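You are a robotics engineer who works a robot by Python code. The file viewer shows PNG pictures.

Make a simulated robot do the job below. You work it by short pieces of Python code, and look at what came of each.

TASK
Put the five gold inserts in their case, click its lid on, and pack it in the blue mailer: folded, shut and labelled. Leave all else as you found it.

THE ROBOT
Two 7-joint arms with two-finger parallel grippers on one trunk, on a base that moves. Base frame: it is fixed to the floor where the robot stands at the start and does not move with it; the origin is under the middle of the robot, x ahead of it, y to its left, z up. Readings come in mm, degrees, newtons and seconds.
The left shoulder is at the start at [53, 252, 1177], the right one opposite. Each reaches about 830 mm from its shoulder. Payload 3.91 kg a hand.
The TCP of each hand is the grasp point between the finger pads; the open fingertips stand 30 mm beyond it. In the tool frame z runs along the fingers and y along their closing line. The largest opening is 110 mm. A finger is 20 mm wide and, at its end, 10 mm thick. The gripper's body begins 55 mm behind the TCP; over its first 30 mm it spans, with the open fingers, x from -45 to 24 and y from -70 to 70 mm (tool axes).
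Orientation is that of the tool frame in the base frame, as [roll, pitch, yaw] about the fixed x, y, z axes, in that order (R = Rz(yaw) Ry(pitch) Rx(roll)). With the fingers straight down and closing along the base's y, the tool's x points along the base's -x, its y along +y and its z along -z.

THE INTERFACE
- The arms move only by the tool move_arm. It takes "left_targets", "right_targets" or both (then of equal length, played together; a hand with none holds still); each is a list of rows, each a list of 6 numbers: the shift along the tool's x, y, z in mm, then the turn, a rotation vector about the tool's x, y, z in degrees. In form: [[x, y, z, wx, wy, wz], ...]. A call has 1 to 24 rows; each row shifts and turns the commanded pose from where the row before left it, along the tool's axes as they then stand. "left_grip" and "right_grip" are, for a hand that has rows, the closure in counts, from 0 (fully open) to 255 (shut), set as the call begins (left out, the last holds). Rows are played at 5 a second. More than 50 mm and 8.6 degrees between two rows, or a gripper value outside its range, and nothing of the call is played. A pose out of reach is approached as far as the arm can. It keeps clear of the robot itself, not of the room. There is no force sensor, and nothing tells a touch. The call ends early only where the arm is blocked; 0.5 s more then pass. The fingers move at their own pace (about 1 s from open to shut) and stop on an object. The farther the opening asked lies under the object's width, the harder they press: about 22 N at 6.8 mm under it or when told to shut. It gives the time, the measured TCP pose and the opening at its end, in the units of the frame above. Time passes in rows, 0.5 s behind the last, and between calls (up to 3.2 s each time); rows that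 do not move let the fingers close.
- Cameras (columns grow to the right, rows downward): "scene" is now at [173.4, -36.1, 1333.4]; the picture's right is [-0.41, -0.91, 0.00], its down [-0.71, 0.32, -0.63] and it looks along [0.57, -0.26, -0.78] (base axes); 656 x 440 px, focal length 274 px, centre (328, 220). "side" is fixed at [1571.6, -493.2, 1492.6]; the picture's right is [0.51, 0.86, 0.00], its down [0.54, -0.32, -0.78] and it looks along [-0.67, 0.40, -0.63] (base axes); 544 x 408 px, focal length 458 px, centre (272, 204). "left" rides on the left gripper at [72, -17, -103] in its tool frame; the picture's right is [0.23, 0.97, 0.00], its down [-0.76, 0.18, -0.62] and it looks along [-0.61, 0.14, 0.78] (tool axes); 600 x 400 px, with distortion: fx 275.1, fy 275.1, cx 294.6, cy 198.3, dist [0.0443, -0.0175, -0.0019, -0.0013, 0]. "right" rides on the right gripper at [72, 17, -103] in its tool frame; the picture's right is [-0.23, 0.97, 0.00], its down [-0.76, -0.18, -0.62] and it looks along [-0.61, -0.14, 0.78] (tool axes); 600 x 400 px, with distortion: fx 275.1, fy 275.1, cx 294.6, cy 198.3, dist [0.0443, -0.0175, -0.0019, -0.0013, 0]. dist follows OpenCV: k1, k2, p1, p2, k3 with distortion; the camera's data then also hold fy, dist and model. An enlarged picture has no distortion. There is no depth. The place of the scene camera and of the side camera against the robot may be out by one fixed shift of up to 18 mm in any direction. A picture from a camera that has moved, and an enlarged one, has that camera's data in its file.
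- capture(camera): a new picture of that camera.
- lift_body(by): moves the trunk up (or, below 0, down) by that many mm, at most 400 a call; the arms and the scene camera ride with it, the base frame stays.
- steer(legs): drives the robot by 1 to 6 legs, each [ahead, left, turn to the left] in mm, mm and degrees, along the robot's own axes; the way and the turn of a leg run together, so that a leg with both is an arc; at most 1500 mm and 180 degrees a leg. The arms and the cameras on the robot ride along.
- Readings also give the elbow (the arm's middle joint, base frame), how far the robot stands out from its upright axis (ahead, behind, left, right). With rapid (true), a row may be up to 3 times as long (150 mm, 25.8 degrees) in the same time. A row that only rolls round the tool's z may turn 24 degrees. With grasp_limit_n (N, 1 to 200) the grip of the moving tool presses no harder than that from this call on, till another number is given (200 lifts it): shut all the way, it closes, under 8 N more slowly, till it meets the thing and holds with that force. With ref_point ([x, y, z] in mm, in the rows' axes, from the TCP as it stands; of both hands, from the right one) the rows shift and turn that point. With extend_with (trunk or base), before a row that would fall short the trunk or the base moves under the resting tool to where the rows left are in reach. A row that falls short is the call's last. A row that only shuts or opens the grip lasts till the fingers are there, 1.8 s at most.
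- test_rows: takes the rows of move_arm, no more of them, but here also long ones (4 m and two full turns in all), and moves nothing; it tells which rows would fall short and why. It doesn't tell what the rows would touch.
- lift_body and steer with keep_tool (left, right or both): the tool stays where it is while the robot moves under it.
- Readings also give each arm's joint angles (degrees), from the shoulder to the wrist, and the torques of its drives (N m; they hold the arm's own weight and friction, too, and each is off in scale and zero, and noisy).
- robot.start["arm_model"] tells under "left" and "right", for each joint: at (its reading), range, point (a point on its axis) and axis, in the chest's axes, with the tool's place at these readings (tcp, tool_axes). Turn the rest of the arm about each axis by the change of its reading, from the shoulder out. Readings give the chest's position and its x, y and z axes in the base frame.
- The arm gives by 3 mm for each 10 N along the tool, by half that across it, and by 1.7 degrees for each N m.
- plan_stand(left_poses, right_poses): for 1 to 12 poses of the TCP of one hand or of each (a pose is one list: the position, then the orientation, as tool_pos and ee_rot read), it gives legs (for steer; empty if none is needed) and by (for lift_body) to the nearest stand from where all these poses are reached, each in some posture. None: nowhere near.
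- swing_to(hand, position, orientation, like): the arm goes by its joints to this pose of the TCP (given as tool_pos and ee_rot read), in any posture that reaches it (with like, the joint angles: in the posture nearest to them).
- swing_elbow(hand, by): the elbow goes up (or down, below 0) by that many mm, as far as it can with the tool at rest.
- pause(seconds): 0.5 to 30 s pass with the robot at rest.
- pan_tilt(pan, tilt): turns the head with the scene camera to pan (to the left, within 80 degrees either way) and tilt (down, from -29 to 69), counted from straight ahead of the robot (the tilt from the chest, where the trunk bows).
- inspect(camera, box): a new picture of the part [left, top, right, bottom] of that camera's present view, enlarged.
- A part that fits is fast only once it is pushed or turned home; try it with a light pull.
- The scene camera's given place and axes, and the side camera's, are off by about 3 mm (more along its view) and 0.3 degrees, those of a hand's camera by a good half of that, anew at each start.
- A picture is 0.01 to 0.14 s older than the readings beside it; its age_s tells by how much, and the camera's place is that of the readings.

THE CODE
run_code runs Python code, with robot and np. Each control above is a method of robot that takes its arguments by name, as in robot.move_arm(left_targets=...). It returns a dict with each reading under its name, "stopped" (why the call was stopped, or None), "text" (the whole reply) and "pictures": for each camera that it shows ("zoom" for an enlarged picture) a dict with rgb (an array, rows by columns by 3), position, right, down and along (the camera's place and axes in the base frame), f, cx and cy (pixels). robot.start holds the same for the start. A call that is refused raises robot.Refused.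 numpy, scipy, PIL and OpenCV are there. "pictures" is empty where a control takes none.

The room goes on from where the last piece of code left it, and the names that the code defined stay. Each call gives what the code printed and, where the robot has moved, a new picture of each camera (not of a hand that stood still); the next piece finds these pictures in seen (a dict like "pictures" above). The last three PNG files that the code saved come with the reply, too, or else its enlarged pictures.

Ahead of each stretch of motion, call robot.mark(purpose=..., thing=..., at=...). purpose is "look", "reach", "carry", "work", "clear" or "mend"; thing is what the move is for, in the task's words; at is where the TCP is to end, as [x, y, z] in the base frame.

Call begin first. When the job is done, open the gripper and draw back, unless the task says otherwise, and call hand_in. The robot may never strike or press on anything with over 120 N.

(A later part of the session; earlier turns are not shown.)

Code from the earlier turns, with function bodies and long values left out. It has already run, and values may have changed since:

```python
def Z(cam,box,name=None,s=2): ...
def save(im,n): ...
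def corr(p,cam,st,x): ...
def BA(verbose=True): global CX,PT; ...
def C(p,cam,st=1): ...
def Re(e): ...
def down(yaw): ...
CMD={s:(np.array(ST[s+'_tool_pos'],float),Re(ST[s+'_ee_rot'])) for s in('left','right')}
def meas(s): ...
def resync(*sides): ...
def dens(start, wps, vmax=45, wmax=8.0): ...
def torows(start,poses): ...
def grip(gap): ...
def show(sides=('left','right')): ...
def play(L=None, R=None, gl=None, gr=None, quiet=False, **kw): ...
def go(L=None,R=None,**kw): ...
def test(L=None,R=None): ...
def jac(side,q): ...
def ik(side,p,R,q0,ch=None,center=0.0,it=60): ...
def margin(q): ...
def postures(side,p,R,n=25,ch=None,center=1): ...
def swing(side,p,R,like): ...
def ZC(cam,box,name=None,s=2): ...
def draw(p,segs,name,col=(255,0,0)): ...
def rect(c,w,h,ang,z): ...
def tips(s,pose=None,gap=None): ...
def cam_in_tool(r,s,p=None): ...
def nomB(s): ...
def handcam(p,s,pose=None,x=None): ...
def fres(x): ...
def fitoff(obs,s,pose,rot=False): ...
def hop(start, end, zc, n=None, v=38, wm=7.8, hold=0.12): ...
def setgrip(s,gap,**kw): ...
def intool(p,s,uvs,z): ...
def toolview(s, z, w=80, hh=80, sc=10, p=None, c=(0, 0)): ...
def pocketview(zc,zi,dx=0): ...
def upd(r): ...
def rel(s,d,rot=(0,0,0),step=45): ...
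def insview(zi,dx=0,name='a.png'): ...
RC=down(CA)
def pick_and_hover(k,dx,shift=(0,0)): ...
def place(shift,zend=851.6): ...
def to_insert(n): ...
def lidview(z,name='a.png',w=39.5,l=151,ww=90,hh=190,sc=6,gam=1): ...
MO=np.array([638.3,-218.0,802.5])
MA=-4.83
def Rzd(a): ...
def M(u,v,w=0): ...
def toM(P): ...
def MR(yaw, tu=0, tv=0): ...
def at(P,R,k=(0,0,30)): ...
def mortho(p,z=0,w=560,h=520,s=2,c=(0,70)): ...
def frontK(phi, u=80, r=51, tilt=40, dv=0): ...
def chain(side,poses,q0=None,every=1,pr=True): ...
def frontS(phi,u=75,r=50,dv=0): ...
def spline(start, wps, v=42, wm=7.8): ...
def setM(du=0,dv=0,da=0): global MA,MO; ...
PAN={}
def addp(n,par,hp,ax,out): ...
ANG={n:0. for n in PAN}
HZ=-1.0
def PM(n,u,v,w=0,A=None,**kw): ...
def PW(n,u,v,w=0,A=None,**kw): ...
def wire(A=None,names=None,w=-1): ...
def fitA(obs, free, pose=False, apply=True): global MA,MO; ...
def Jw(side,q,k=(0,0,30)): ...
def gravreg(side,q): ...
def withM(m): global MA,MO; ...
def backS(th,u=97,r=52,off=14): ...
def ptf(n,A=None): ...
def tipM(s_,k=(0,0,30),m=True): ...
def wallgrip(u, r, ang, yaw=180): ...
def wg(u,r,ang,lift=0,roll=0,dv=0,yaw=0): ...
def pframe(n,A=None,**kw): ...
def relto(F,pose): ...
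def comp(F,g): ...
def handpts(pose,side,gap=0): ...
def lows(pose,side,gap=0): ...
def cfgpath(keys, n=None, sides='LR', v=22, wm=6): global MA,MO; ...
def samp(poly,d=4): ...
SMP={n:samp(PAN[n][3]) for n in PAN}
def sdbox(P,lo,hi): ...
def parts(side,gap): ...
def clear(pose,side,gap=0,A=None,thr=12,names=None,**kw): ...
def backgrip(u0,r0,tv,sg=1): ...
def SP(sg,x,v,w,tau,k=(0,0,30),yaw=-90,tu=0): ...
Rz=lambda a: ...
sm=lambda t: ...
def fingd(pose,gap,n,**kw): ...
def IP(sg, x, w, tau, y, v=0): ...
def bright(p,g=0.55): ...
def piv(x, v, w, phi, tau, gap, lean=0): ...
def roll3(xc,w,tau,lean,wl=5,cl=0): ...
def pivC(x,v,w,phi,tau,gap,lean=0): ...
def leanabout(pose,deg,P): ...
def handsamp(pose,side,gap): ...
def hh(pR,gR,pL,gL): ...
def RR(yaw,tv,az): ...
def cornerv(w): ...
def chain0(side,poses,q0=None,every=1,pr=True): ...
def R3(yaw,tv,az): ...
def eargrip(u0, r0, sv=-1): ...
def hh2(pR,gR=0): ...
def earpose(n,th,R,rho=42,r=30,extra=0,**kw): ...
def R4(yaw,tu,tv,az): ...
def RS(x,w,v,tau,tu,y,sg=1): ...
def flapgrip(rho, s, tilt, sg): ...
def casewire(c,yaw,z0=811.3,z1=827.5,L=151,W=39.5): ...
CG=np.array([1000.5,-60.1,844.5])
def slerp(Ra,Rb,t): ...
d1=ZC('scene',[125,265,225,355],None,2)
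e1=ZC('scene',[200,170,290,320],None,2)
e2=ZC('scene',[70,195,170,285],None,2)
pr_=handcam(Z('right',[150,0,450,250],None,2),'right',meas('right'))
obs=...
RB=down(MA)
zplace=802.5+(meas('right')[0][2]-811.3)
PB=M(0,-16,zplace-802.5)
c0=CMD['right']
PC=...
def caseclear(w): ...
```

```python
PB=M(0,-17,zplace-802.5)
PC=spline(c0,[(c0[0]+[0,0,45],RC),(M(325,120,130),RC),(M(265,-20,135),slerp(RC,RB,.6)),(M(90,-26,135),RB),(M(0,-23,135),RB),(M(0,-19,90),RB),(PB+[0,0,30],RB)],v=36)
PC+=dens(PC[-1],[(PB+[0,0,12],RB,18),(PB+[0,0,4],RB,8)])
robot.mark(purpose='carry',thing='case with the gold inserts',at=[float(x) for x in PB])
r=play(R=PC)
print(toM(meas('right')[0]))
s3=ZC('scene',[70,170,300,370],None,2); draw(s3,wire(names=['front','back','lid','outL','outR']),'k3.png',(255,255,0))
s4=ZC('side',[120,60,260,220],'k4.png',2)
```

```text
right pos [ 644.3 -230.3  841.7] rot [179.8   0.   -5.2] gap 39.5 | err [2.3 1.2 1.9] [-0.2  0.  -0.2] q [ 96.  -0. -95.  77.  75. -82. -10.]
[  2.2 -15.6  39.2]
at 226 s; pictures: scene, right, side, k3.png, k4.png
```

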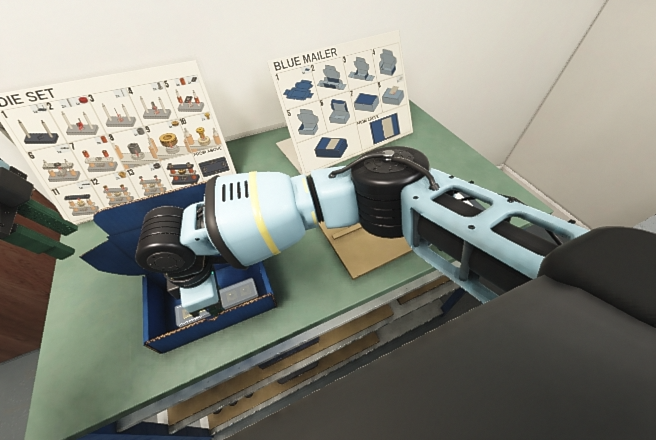

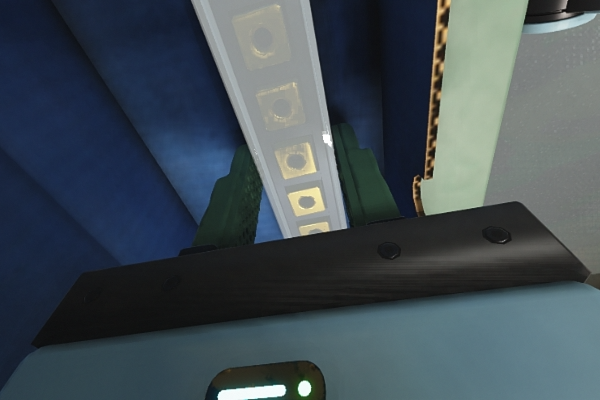

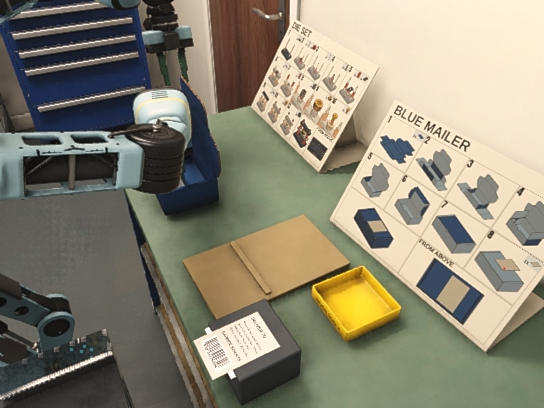

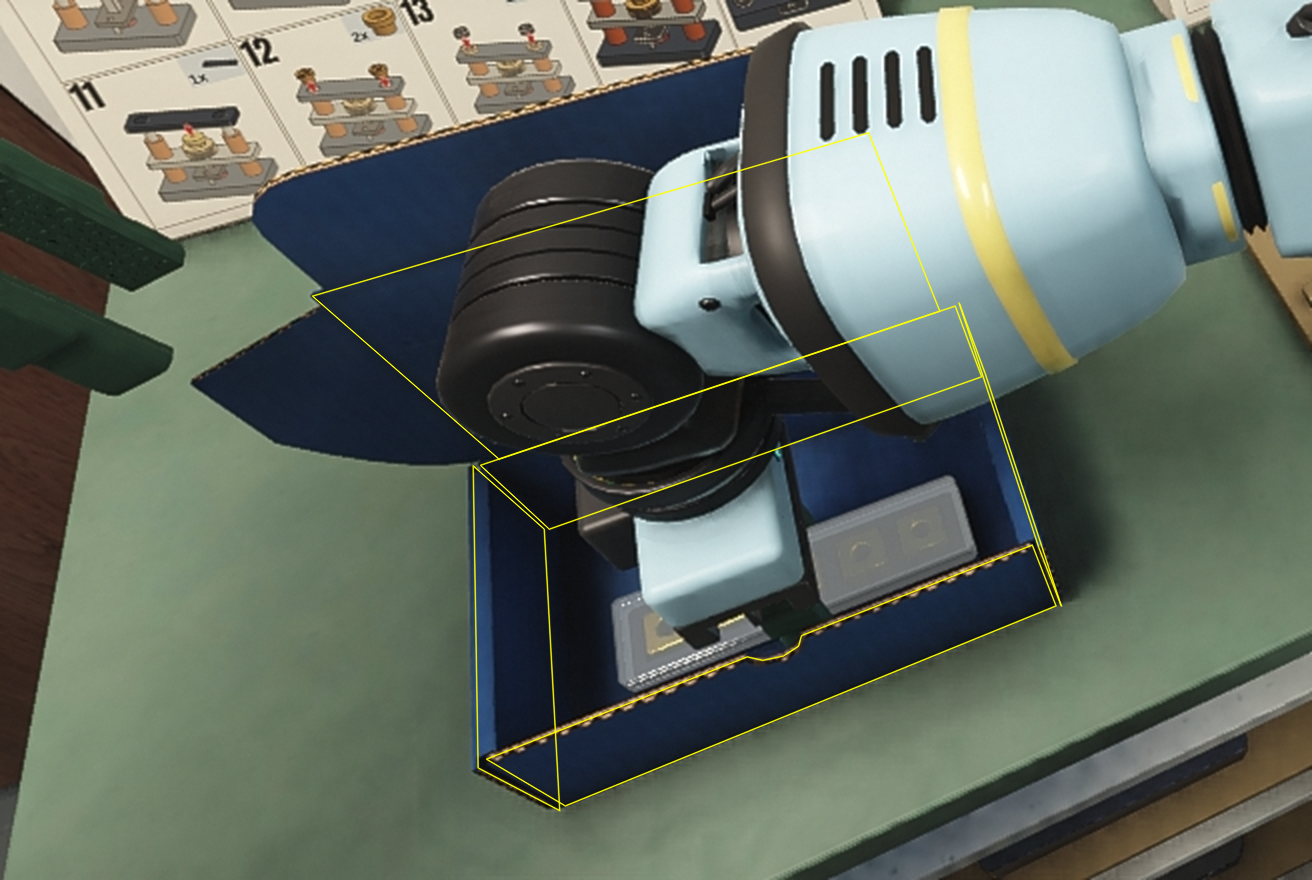

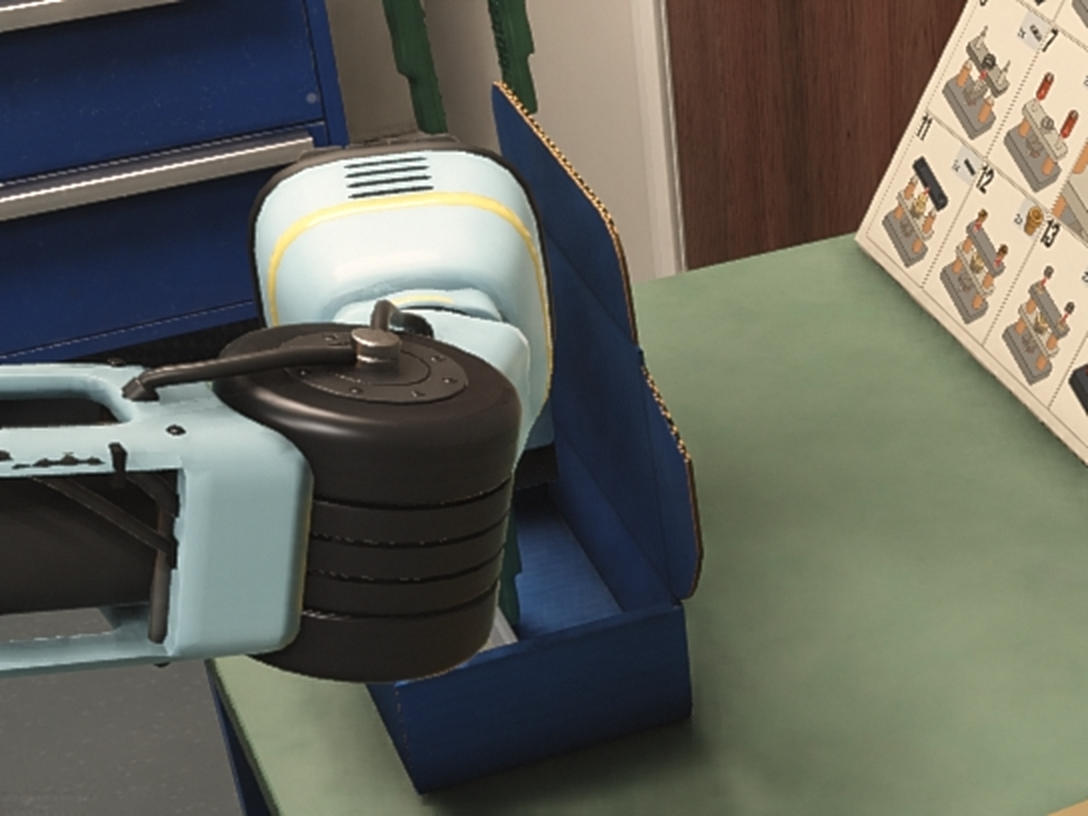

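```python
r=go(R=[(PB+[-1,0,-3.0],RB,3.5)])
print(toM(meas('right')[0]))
FGR=comp(pframe('flR'),flapgrip(30,88,15,1)); preR=(FGR[0]-FGR[1][:,2]*55,FGR[1])
c0=CMD['right']
PRr=spline(c0,[(M(0,-19,75),RB),(M(10,-26,135),RB),(M(140,-35,200),slerp(RB,preR[1],.8)),(preR[0]+[3,-35,22],preR[1]),preR],v=40)
chain0('right',PRr+[FGR],every=3)
for i,w in enumerate(PRr): print(i,np.round(toM(w[0])),clear(w,'right',50,thr=15))
print(test(R=PRr+[FGR]))
```

```text
right pos [ 643.1 -230.9  835.3] rot [179.7   0.   -5.2] gap 39.5 | err [2.1 0.6 2.5] [-0.3  0.  -0.2] q [ 96.  -0. -95.  76.  75. -81. -10.]
[  1.1 -16.3  32.8]
0 [ 99.   0. -93.  80.  77. -85.  -9.] 0.0 elbow [ 932. -334. 1097.] wrist [ 643. -234. 1061.]
3 [105.  14. -86.  99.  83. -89.  -5.] 0.0 elbow [1012. -335. 1137.] wrist [ 715. -252. 1151.]
6 [107.  32. -78. 107.  90. -87. -14.] 0.0 elbow [1107. -372. 1156.] wrist [ 832. -244. 1211.]
9 [104.  26. -79.  90.  87. -82. -27.] 0.0 elbow [1077. -359. 1134.] wrist [ 833. -173. 1165.]
0 [  1. -19.  69.] {'tip+:front': 9.5, 'sh+:front': 7.1, 'body:lid': 12.2}
1 [  5. -23. 107.] {'body:lid': 14.9, 'body:tuck': 14.4}
2 [ 27. -27. 138.] {}
3 [ 59. -29. 159.] {}
4 [ 94. -31. 177.] {}
5 [125. -26. 198.] {}
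6 [147.  -8. 224.] {}
7 [152.  26. 241.] {}
8 [150.  62. 232.] {}
every row is in reach
at 227 s; pictures: scene, right, side
```

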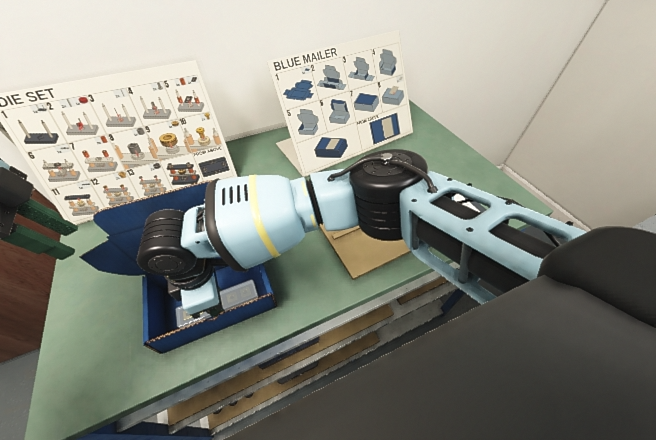

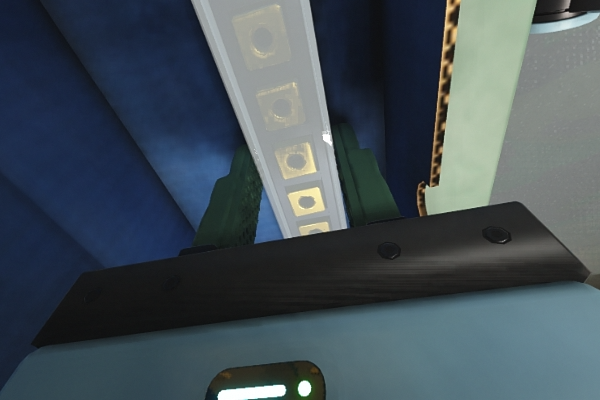

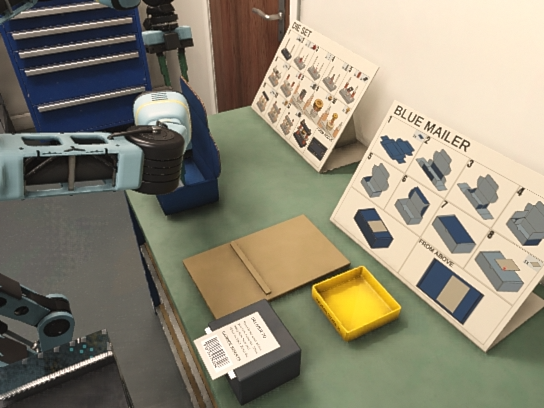

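```python
robot.mark(purpose='clear',thing='case with the gold inserts',at=[float(x) for x in PRr[1][0]])
r=setgrip('right',49)
robot.mark(purpose='reach',thing='right side flap of the mailer lid',at=[float(x) for x in FGR[0]])
r=play(R=PRr)
s3=ZC('scene',[70,170,300,370],None,2); draw(s3,wire(names=['front','back','lid','outL','outR','flL','flR','tuck']),'k3.png',(255,255,0))
hl=handcam(Z('left',[130,0,430,250],None,2),'left',meas('left')); draw(hl,wire(names=['front','back','lid','outL','outR','flL','tuck']),'hl.png',(255,255,0))
hr=handcam(Z('right',[170,0,470,250],None,2),'right',meas('right')); draw(hr,wire(names=['front','back','lid','outL','outR','flR','tuck']),'hr.png',(255,255,0))
```

```text
right pos [ 643.7 -230.   835.4] rot [179.8   0.   -5.2] gap 49.3 | err [2.7 1.5 2.6] [-0.2  0.  -0.2] q [ 96.  -0. -95.  76.  75. -81. -10.]
right pos [ 798.2 -164.5 1033.7] rot [-178.2   14.9   -4.4] gap 49.3 | err [ 0.1  1.4 -0.8] [-0.3 -0.1  0.1] q [108.  27. -76.  90.  91. -88. -27.]
at 230 s; pictures: scene, right, side, k3.png, hl.png, hr.png
```

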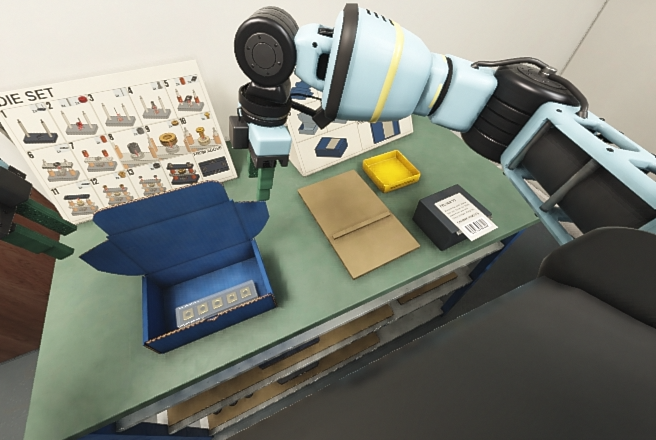

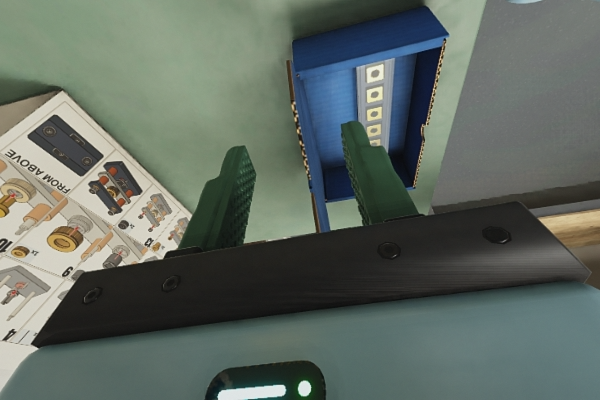

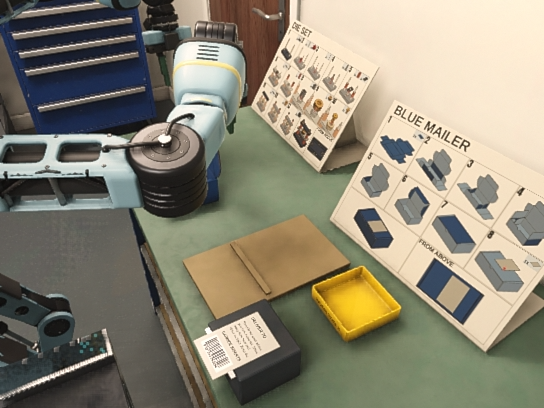

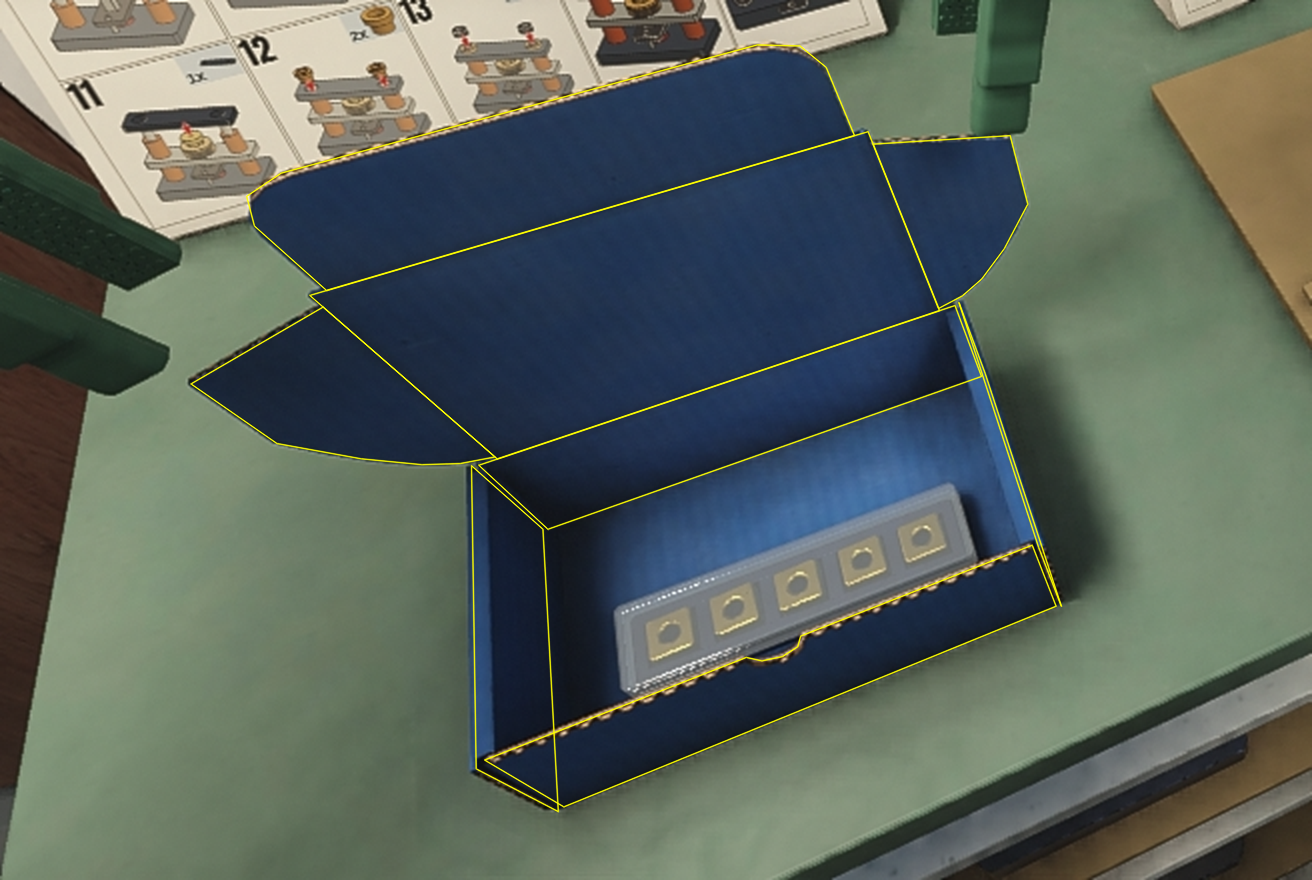

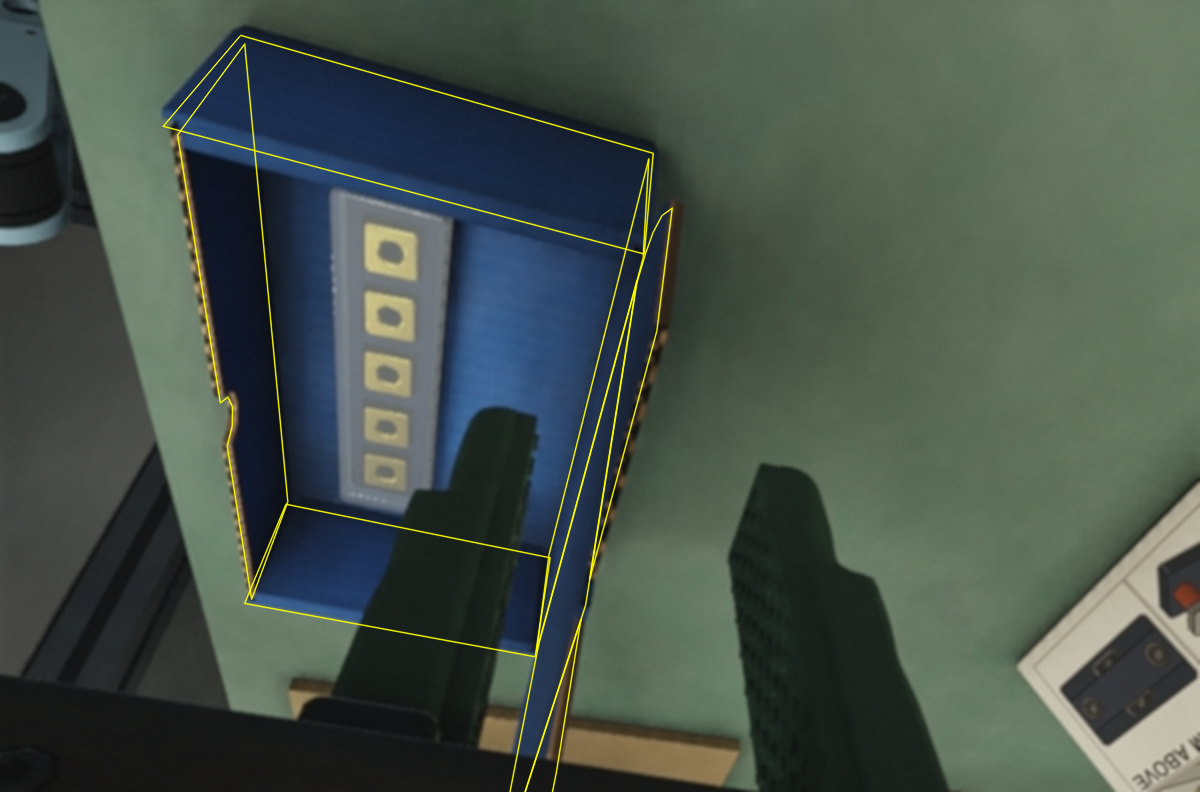

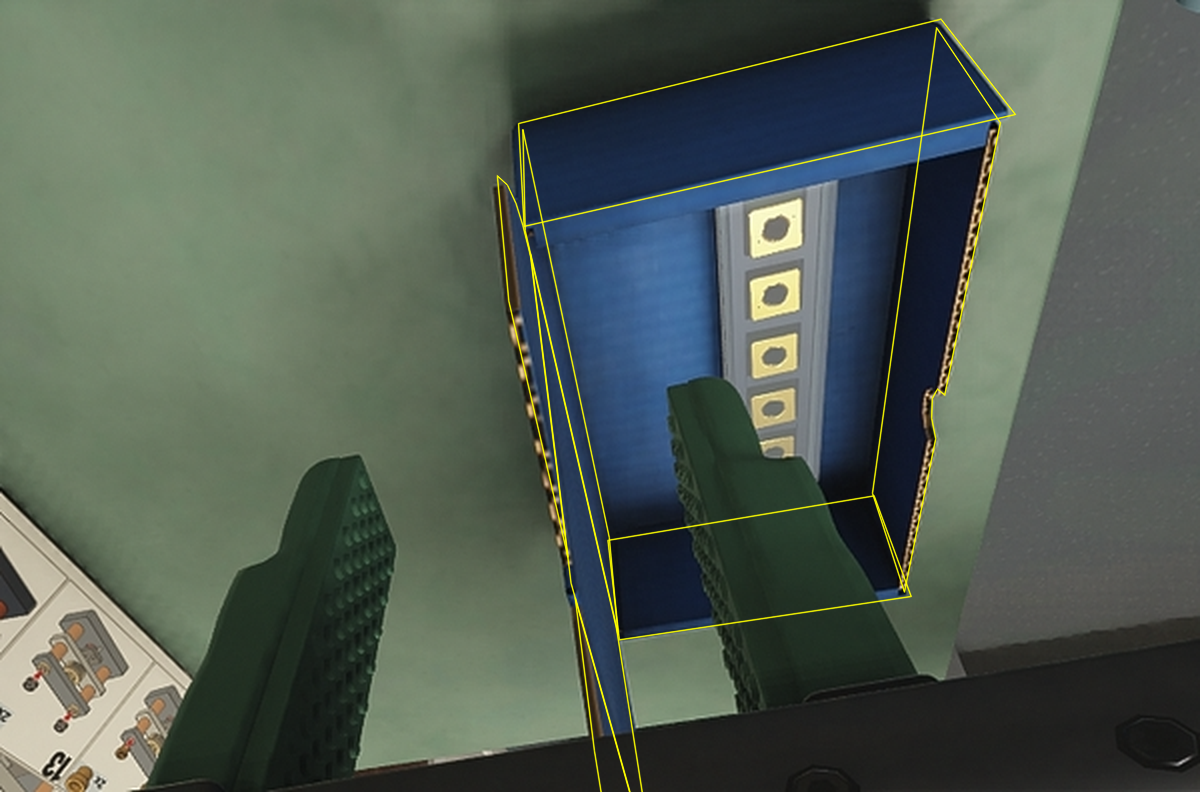

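```python
hl=handcam(Z('left',[130,0,340,215],None,2),'left',meas('left')); save(bright(hl,.7)['rgb'],'hl.png')
hr=handcam(Z('right',[270,0,470,205],None,2),'right',meas('right')); save(bright(hr,.7)['rgb'],'hr.png')
for t_,r0,s0 in [(15,30,88),(20,35,90),(22,36,90),(25,35,88),(25,37,90),(28,37,90)]:
    A=dict(ANG,lid=50,flR=96,flL=96)
    g=flapgrip(r0,s0,t_,1); w=comp(pframe('flR',A),g)
    print(t_,r0,s0,[ (T,min(clear(w,'right',3,A=dict(A,tuck=T),thr=50,names=['tuck']).values())) for T in (0,15,30,45,50,55,60,65)],clear(w,'right',3,A=A,thr=25,names=['strR','outR','inR','front','lid']))
```

```text
15 30 88 [(0, 9.3), (15, 4.2), (30, -5.0), (45, -0.7), (50, -4.0), (55, -6.7), (60, -8.9), (65, -9.1)] {'tip+:strR': 24.9, 'tip-:strR': 22.5, 'tip-:outR': 22.8, 'tip-:inR': 23.0, 'tip+:lid': 18.2, 'tip-:lid': 19.5}
20 35 90 [(0, 22.9), (15, 11.6), (30, 4.8), (45, 4.8), (50, 5.3), (55, 1.4), (60, -1.7), (65, -4.4)] {'tip+:strR': 22.5, 'tip-:strR': 19.7, 'tip-:outR': 20.1, 'tip+:inR': 22.6, 'tip-:inR': 20.2, 'tip+:lid': 23.4, 'tip-:lid': 24.7}
22 36 90 [(0, 27.3), (15, 14.9), (30, 8.8), (45, 5.7), (50, 7.8), (55, 4.6), (60, 0.8), (65, -2.0)] {'tip+:strR': 21.7, 'tip-:strR': 18.8, 'tip-:outR': 19.3, 'tip+:inR': 21.9, 'tip-:inR': 19.3, 'tip+:lid': 24.6}
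25 35 88 [(0, 31.0), (15, 17.8), (30, 12.1), (45, 4.6), (50, 6.5), (55, 8.1), (60, 4.0), (65, 0.4)] {'tip+:strR': 21.0, 'tip-:strR': 18.2, 'tip+:outR': 24.7, 'tip-:outR': 18.5, 'tip+:inR': 21.2, 'tip-:inR': 18.6, 'tip+:lid': 23.7}
25 37 90 [(0, 33.4), (15, 20.2), (30, 14.5), (45, 7.3), (50, 9.1), (55, 9.1), (60, 5.0), (65, 1.2)] {'tip+:strR': 20.9, 'tip-:strR': 17.9, 'tip+:outR': 24.7, 'tip-:outR': 18.4, 'tip+:inR': 21.1, 'tip-:inR': 18.4}
28 37 90 [(0, 28.9), (15, 24.9), (30, 16.9), (45, 9.5), (50, 10.3), (55, 12.3), (60, 8.4), (65, 4.4)] {'tip+:strR': 20.8, 'tip-:strR': 17.8, 'sh-:strR': 24.2, 'tip+:outR': 24.6, 'tip-:outR': 18.2, 'sh-:outR': 24.4, 'tip+:inR': 20.9, 'tip-:inR': 18.2, 'sh-:inR': 24.9, 'cam:table': 28.9}
at 230 s; pictures: hl.png, hr.png
```

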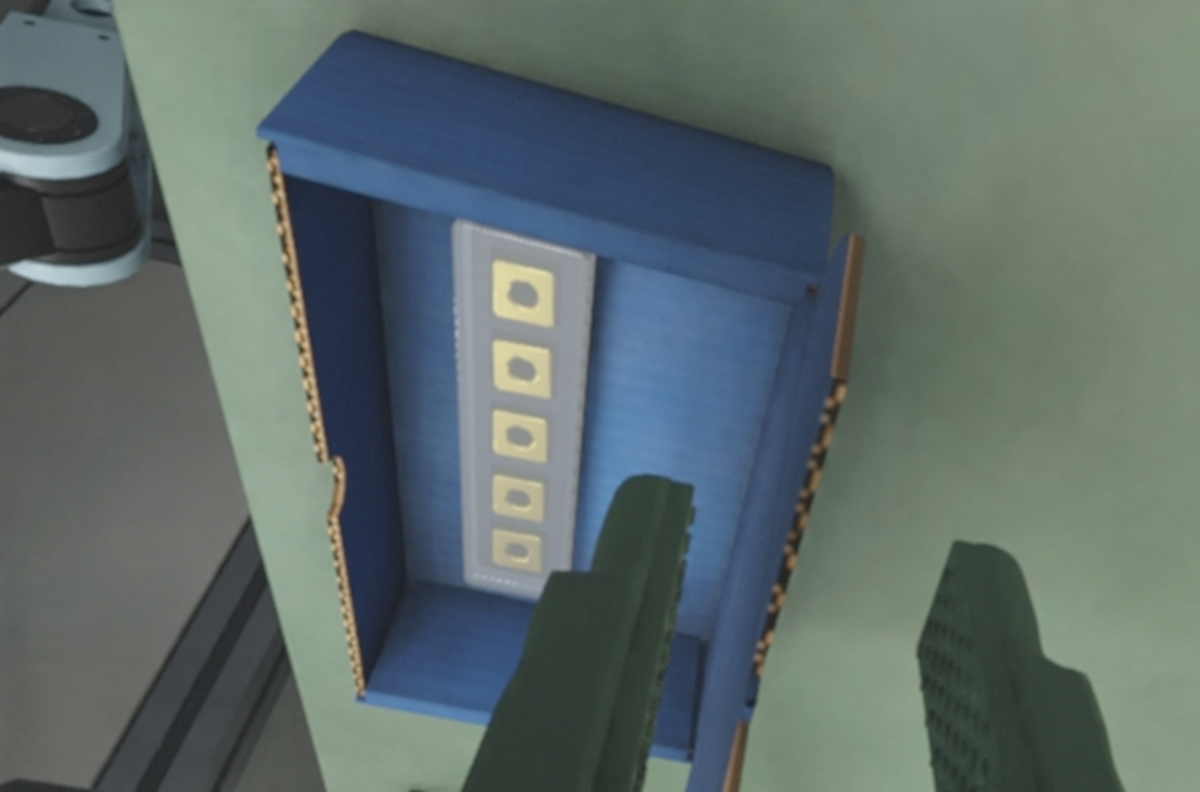

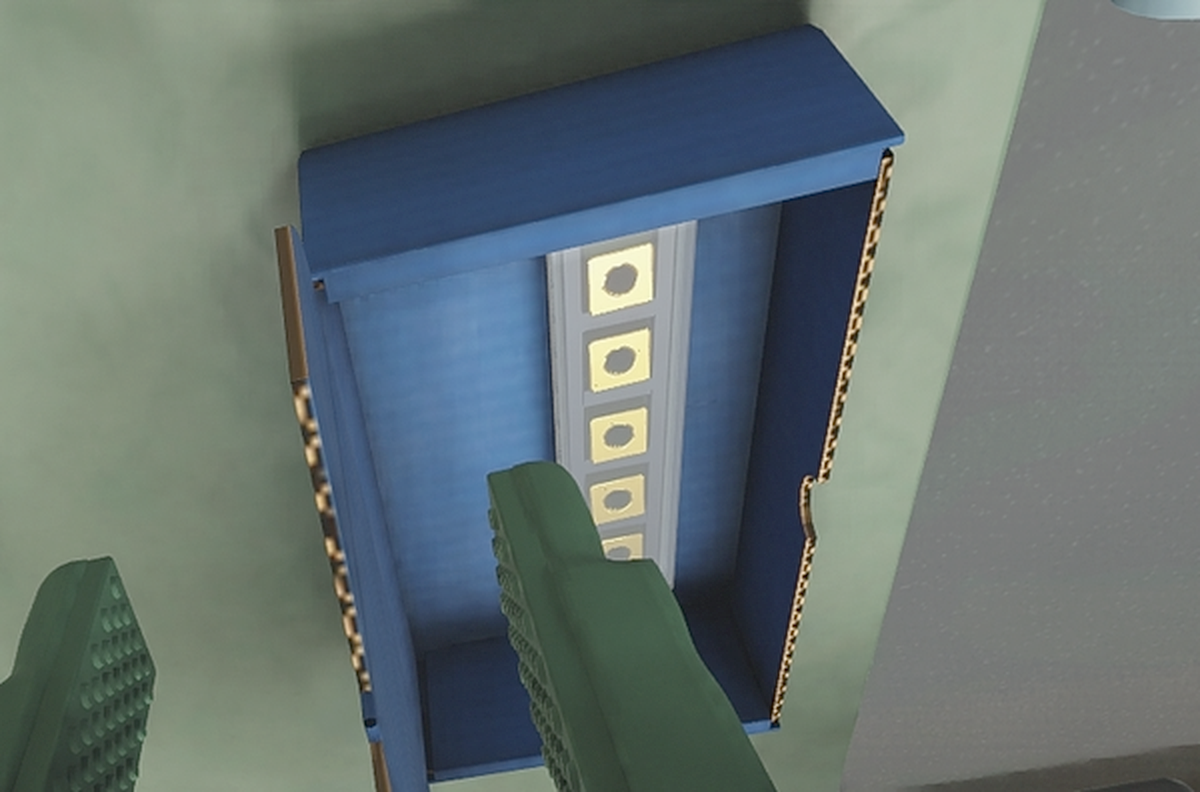

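```python
oL=[(hl,'flL',(-150.5,186,-1.2),(857,237)),(hl,'flL',(-150.5,233,-1.2),(840,381)),(hl,'flL',(-97.8,251.5,-1.2),(758,675)),(hl,'front',(-105.3,-129.5,-1.2),(271,150)),(hl,'front',(-10.5,-129.5,-1.2),(322,461)),(hl,'front',(105.3,-129.5,-1.2),(360,695))]
oR=[(hr,'flR',(150.5,186,-1.2),(282,229)),(hr,'flR',(150.5,233,-1.2),(299,382)),(hr,'flR',(97.8,251.5,-1.2),(366,692)),(hr,'front',(105.3,-129.5,-1.2),(888,155)),(hr,'front',(10.5,-129.5,-1.2),(825,481)),(hr,'front',(-105.3,-129.5,-1.2),(776,722))]
fitA(oL,['lid','front'],pose=True,apply=False); fitA(oR,['lid','front'],pose=True,apply=False)
fitA(oL,['lid','front','lift'],pose=True,apply=False); fitA(oR,['lid','front','lift'],pose=True,apply=False)
fitA(oL+oR,['lid','front'],pose=True,apply=True); print(MO,MA,HZ)
ANG0=dict(ANG); M0=(MO.copy(),MA)
PL,GL='flL',flapgrip(32,88,15,-1); PR,GR='flR',flapgrip(37,90,26,1)
keys=[dict(flL=88,flR=88,lid=6),dict(flL=96,flR=96,lid=13),dict(lid=50)]
Ls,Rs=cfgpath(keys,v=24,wm=7); ANG.update(ANG0); withM(M0)
FGL=comp(pframe('flL'),GL); FGR=comp(pframe('flR'),GR)
aR=dens(CMD['right'],[(FGR[0]-FGR[1][:,2]*28,FGR[1],22,6),(FGR[0],FGR[1],16)])
aL=dens(CMD['left'],[(FGL[0]-FGL[1][:,2]*28,FGL[1],22,6),(FGL[0],FGL[1],16)])
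print(len(Ls),len(aR),len(aL))
chain0('right',aR+Rs,every=3); chain0('left',aL+Ls,every=3)
print([hh(b,3,a,3)[1] for a,b in zip(Ls,Rs)])
print([clear(w,'right',30) for w in aR]); print([clear(w,'left',30) for w in aL])
print(test(R=aR+Rs[::2]+[Rs[-1]])); print(test(L=aL+Ls[::2]+[Ls[-1]]))
```

```text
{'lid': 3.0, 'front': 91.3} pose [-1.5  0.2 -0.2] res [-0.  -0.1 -0.  -0.2  0.3 -0.8  0.4 -0.1  0.   1.1 -0.7  0.1]
{'lid': 2.3, 'front': 94.9} pose [-1.4 -2.9  0.6] res [ 0.3 -0.5 -0.7 -0.3  0.3 -0.6 -0.4 -0.1 -0.4  1.1  1.   0.8]
{'lid': 3.0, 'front': 91.4, 'lift': 0.1} pose [-1.6  0.2 -0.2] res [-0.  -0.1 -0.  -0.2  0.3 -0.8  0.4 -0.2  0.   1.2 -0.7  0.1]
{'lid': 2.3, 'front': 94.0, 'lift': -1.2} pose [-2.3 -2.4  0.6] res [ 0.3 -0.3 -0.7 -0.2  0.2 -1.  -0.4  0.2 -0.3  1.   0.9  0.4]
{'lid': 2.9, 'front': 91.9} pose [-1.6 -0.1 -0. ] res [-0.5 -0.4 -0.4 -0.5  0.1 -1.   0.4 -0.   0.4  1.3 -0.   0.2 -0.4 -1.  -0.9 -0.7 -0.3 -0.9  1.2  0.4  0.2  1.7  0.3  1.6]
[ 641.9 -214.5  802.5] -5.007994111369818 -1.0
21 4 4
0 [104.  31. -75.  93.  91. -83. -29.] 0.0 elbow [1103. -369. 1141.] wrist [ 868. -177. 1198.]
3 [ 99.  32. -74.  93.  90. -75. -32.] 0.0 elbow [1108. -378. 1112.] wrist [ 877. -176. 1152.]
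6 [ 98.  35. -76. 105.  78. -71.  -2.] 0.0 elbow [1124. -388. 1111.] wrist [ 865. -225. 1150.]
9 [ 98.  34. -78. 113.  65. -75.  29.] 0.0 elbow [1120. -386. 1108.] wrist [ 837. -267. 1147.]
12 [ 97.  29. -79. 117.  54. -84.  56.] 0.0 elbow [1094. -372. 1101.] wrist [ 798. -297. 1143.]
15 [ 97.  21. -80. 116.  47. -96.  79.] 0.0 elbow [1054. -356. 1092.] wrist [ 752. -312. 1140.]
18 [  95.   16.  -83.  117.   37. -106.   97.] 0.0 elbow [1021. -349. 1078.] wrist [ 715. -343. 1118.]
21 [  92.   14.  -99.  123.   13. -110.  108.] 0.0 elbow [1011. -354. 1058.] wrist [ 709. -414. 1045.]
24 [  85.   11. -111.  119.  -16. -115.  111.] 0.0 elbow [ 996. -373. 1010.] wrist [ 705. -458.  953.]
0 [ 125.   47. -103.   95.  108.  -74.  -45.] 0.0 elbow [ 231. -357. 1223.] wrist [ 451. -141. 1205.]
3 [ 121.   45. -104.   94.  105.  -70.  -45.] 0.0 elbow [ 238. -350. 1207.] wrist [ 461. -140. 1165.]
6 [ 124.   48. -107.  103.   98.  -64.  -18.] 0.0 elbow [ 223. -362. 1214.] wrist [ 463. -175. 1163.]
9 [ 126.   49. -109.  111.   89.  -62.   11.] 0.0 elbow [ 219. -367. 1221.] wrist [ 476. -207. 1161.]
12 [ 127.   48. -111.  116.   81.  -64.   41.] 0.0 elbow [ 226. -362. 1226.] wrist [ 499. -233. 1159.]
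15 [ 127.   44. -111.  118.   75.  -68.   68.] 0.0 elbow [ 244. -349. 1229.] wrist [ 527. -249. 1157.]
18 [ 126.   42. -112.  125.   63.  -73.   95.] 0.0 elbow [ 255. -341. 1225.] wrist [ 546. -288. 1140.]
21 [ 119.   42. -119.  137.   29.  -82.  115.] 0.0 elbow [ 254. -338. 1191.] wrist [ 539. -367. 1079.]
24 [ 108.   37. -129.  138.   -4.  -98.  126.] 0.0 elbow [ 275. -328. 1133.] wrist [ 535. -423.  995.]
[241.1, 236.7, 225.6, 206.7, 187.7, 168.8, 150.3, 132.6, 115.9, 100.3, 86.2, 73.0, 60.0, 50.0, 38.1, 38.1, 38.1, 38.1, 38.1, 38.1, 38.1]
[{}, {}, {}, {}]
[{}, {}, {}, {}]
every row is in reach
every row is in reach
at 230 s; pictures: scene, side
```

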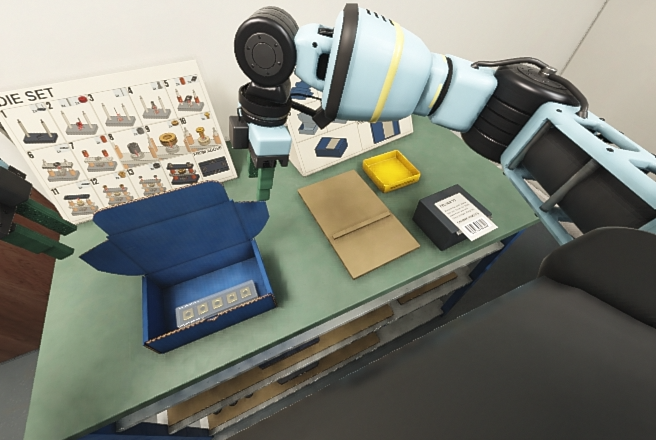

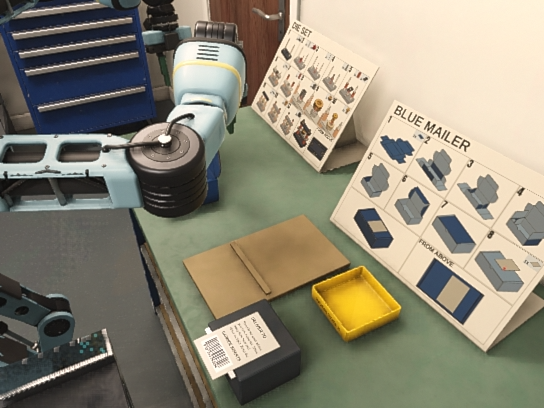

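```python
print(test(L=aL+Ls[::2]+[Ls[-1]],R=aR+Rs[::2]+[Rs[-1]]))
print({s:[j['range'] for j in robot.start['arm_model'][s]['joints']] for s in ('left','right')} if 'joints' in robot.start['arm_model']['left'] else robot.start['arm_model']['left'].keys())
robot.mark(purpose='reach',thing='side flaps of the mailer lid',at=[float(x) for x in FGR[0]])
r=play(L=aL,R=aR,gl=20,gr=20)
for s_,F_ in(('left',FGL),('right',FGR)):
    m=meas(s_); print(s_,'err in tool',np.round(F_[1].T@(m[0]-F_[0]),1))
hl=handcam(Z('left',[200,40,400,240],None,1),'left',meas('left')); draw(hl,wire(names=['flL','lid','tuck']),'hl.png',(255,255,0))
hr=handcam(Z('right',[200,40,400,240],None,1),'right',meas('right')); draw(hr,wire(names=['flR','lid','tuck']),'hr.png',(255,255,0))
```

```text
every row is in reach
dict_keys(['at', 'range', 'point', 'axis', 'slides', 'tcp', 'tool_axes'])
left pos [ 512.7 -136.   978.8] rot [178.6  14.1 174.7] gap 19.7 | err [ 2.3  2.6 -2.6] [-0.4  0.9  0.1] q [ 121.   44. -104.   93.  105.  -70.  -45.]
right pos [ 796.  -162.   982.6] rot [-178.3   26.    -4.3] gap 19.6 | err [1.2 1.5 1.2] [-0.3  0.  -0. ] q [ 98.  31. -74.  92.  90. -76. -32.]
left err in tool [-1.3  2.7  3.1]
right err in tool [ 0.4 -1.7 -1.5]
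at 231 s; pictures: scene, right, left, side, hl.png, hr.png
```

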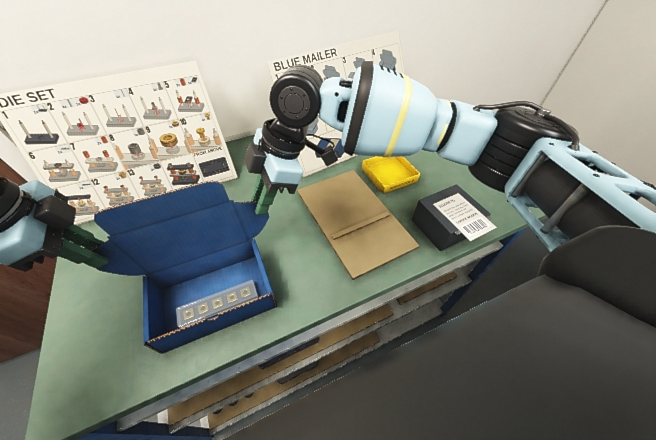

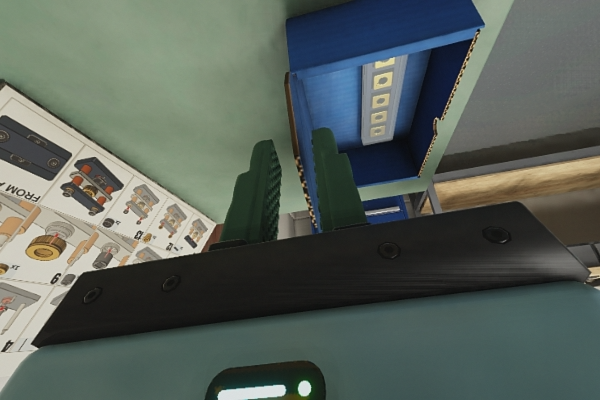

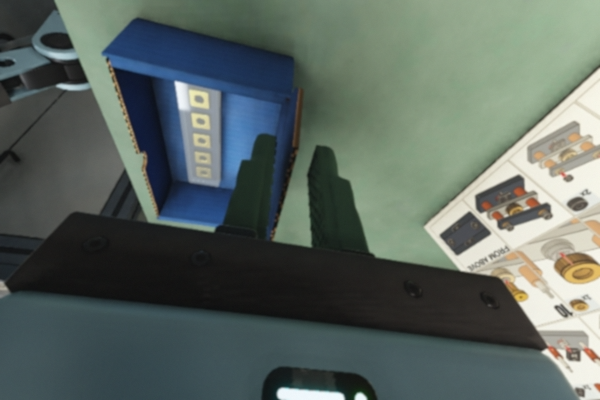

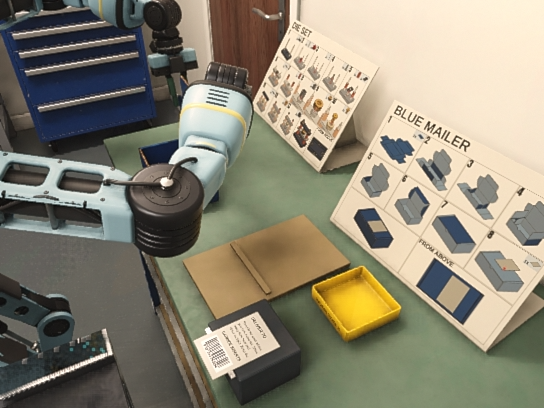

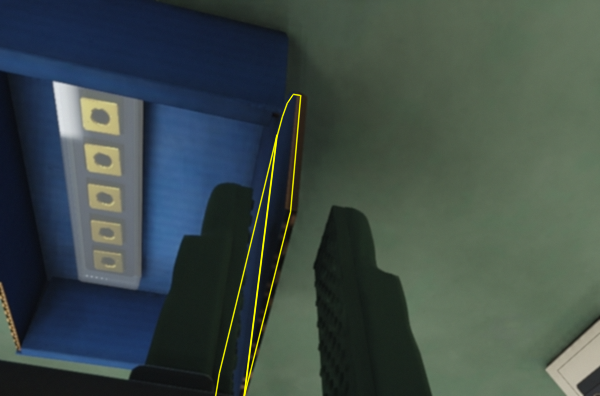

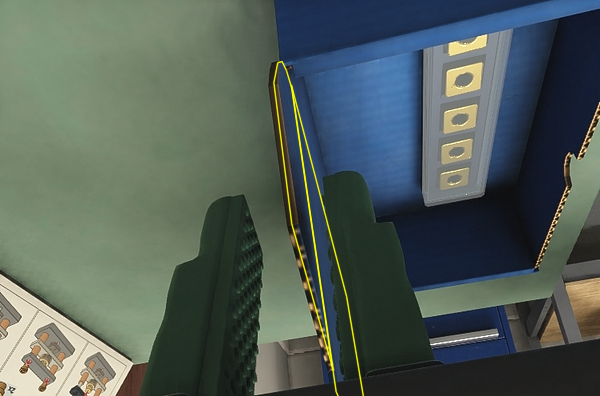

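```python
robot.mark(purpose='work',thing='side flaps of the mailer lid',at=[float(x) for x in Rs[14][0]])
r=play(L=[CMD['left']],R=[CMD['right']],gl=0,gr=0)
mL,mR=meas('left'),meas('right')
EL=mL[0]-CMD['left'][0]; ER=mR[0]-CMD['right'][0]
ANG['lid']=2.0
gl_=relto(pframe('flL'),(mL[0],CMD['left'][1])); gr_=relto(pframe('flR'),(mR[0],CMD['right'][1])); print(gl_[0],GL[0],gr_[0],GR[0],EL,ER)
GL=(np.r_[gl_[0][:2],-1.25],GL[1]); GR=(np.r_[gr_[0][:2],-1.25],GR[1])
Ls,Rs=cfgpath([dict(flL=88,flR=88,lid=5),dict(flL=96,flR=96,lid=12)],v=24,wm=7)
off=lambda ws,E:[(w[0]-E,w[1]) for w in ws]
r=play(L=off(Ls,EL),R=off(Rs,ER))
s3=ZC('scene',[70,170,300,370],None,2); draw(s3,wire(names=['front','back','lid','outL','outR','flL','flR','tuck']),'k3.png',(255,255,0))
hl=handcam(Z('left',[100,0,500,260],None,2),'left',meas('left')); draw(bright(hl,.7),wire(names=['flL','lid','strL','back']),'hl.png',(255,255,0))
hr=handcam(Z('right',[100,0,500,260],None,2),'right',meas('right')); draw(bright(hr,.7),wire(names=['flR','lid','strR','back']),'hr.png',(255,255,0))
```

```text
left pos [ 512.9 -136.1  978.6] rot [178.5  14.1 174.7] gap 2.1 | err [ 2.5  2.5 -2.8] [-0.3  0.9  0.1] q [ 120.   44. -104.   93.  105.  -70.  -45.]
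right pos [ 796.2 -161.8  982.5] rot [-178.3   26.    -4.4] gap 1.9 | err [1.4 1.7 1.1] [-0.3  0.  -0.1] q [ 98.  31. -74.  92.  90. -76. -32.]
[-135.3  243.6   -2.1] [-137.6  246.5   -1.2] [149.1 247.5  -1.3] [148.  246.5  -1.2] [ 2.5  2.5 -2.8] [1.4 1.7 1.1]
left pos [ 548.7 -196.8  971. ] rot [-179.1   25.3  -89.2] gap 2.2 | err [ 2.3  2.8 -1.2] [-0.6  0.3 -0.5] q [ 126.   41. -112.  122.   65.  -72.   92.]
right pos [ 733.  -227.6  970.9] rot [ 178.5   37.  -101.5] gap 2.2 | err [0.6 1.7 1.4] [0.1 0.  0.3] q [  94.   16.  -83.  116.   38. -105.   96.]
at 236 s; pictures: scene, right, left, side, k3.png, hl.png, hr.png
```

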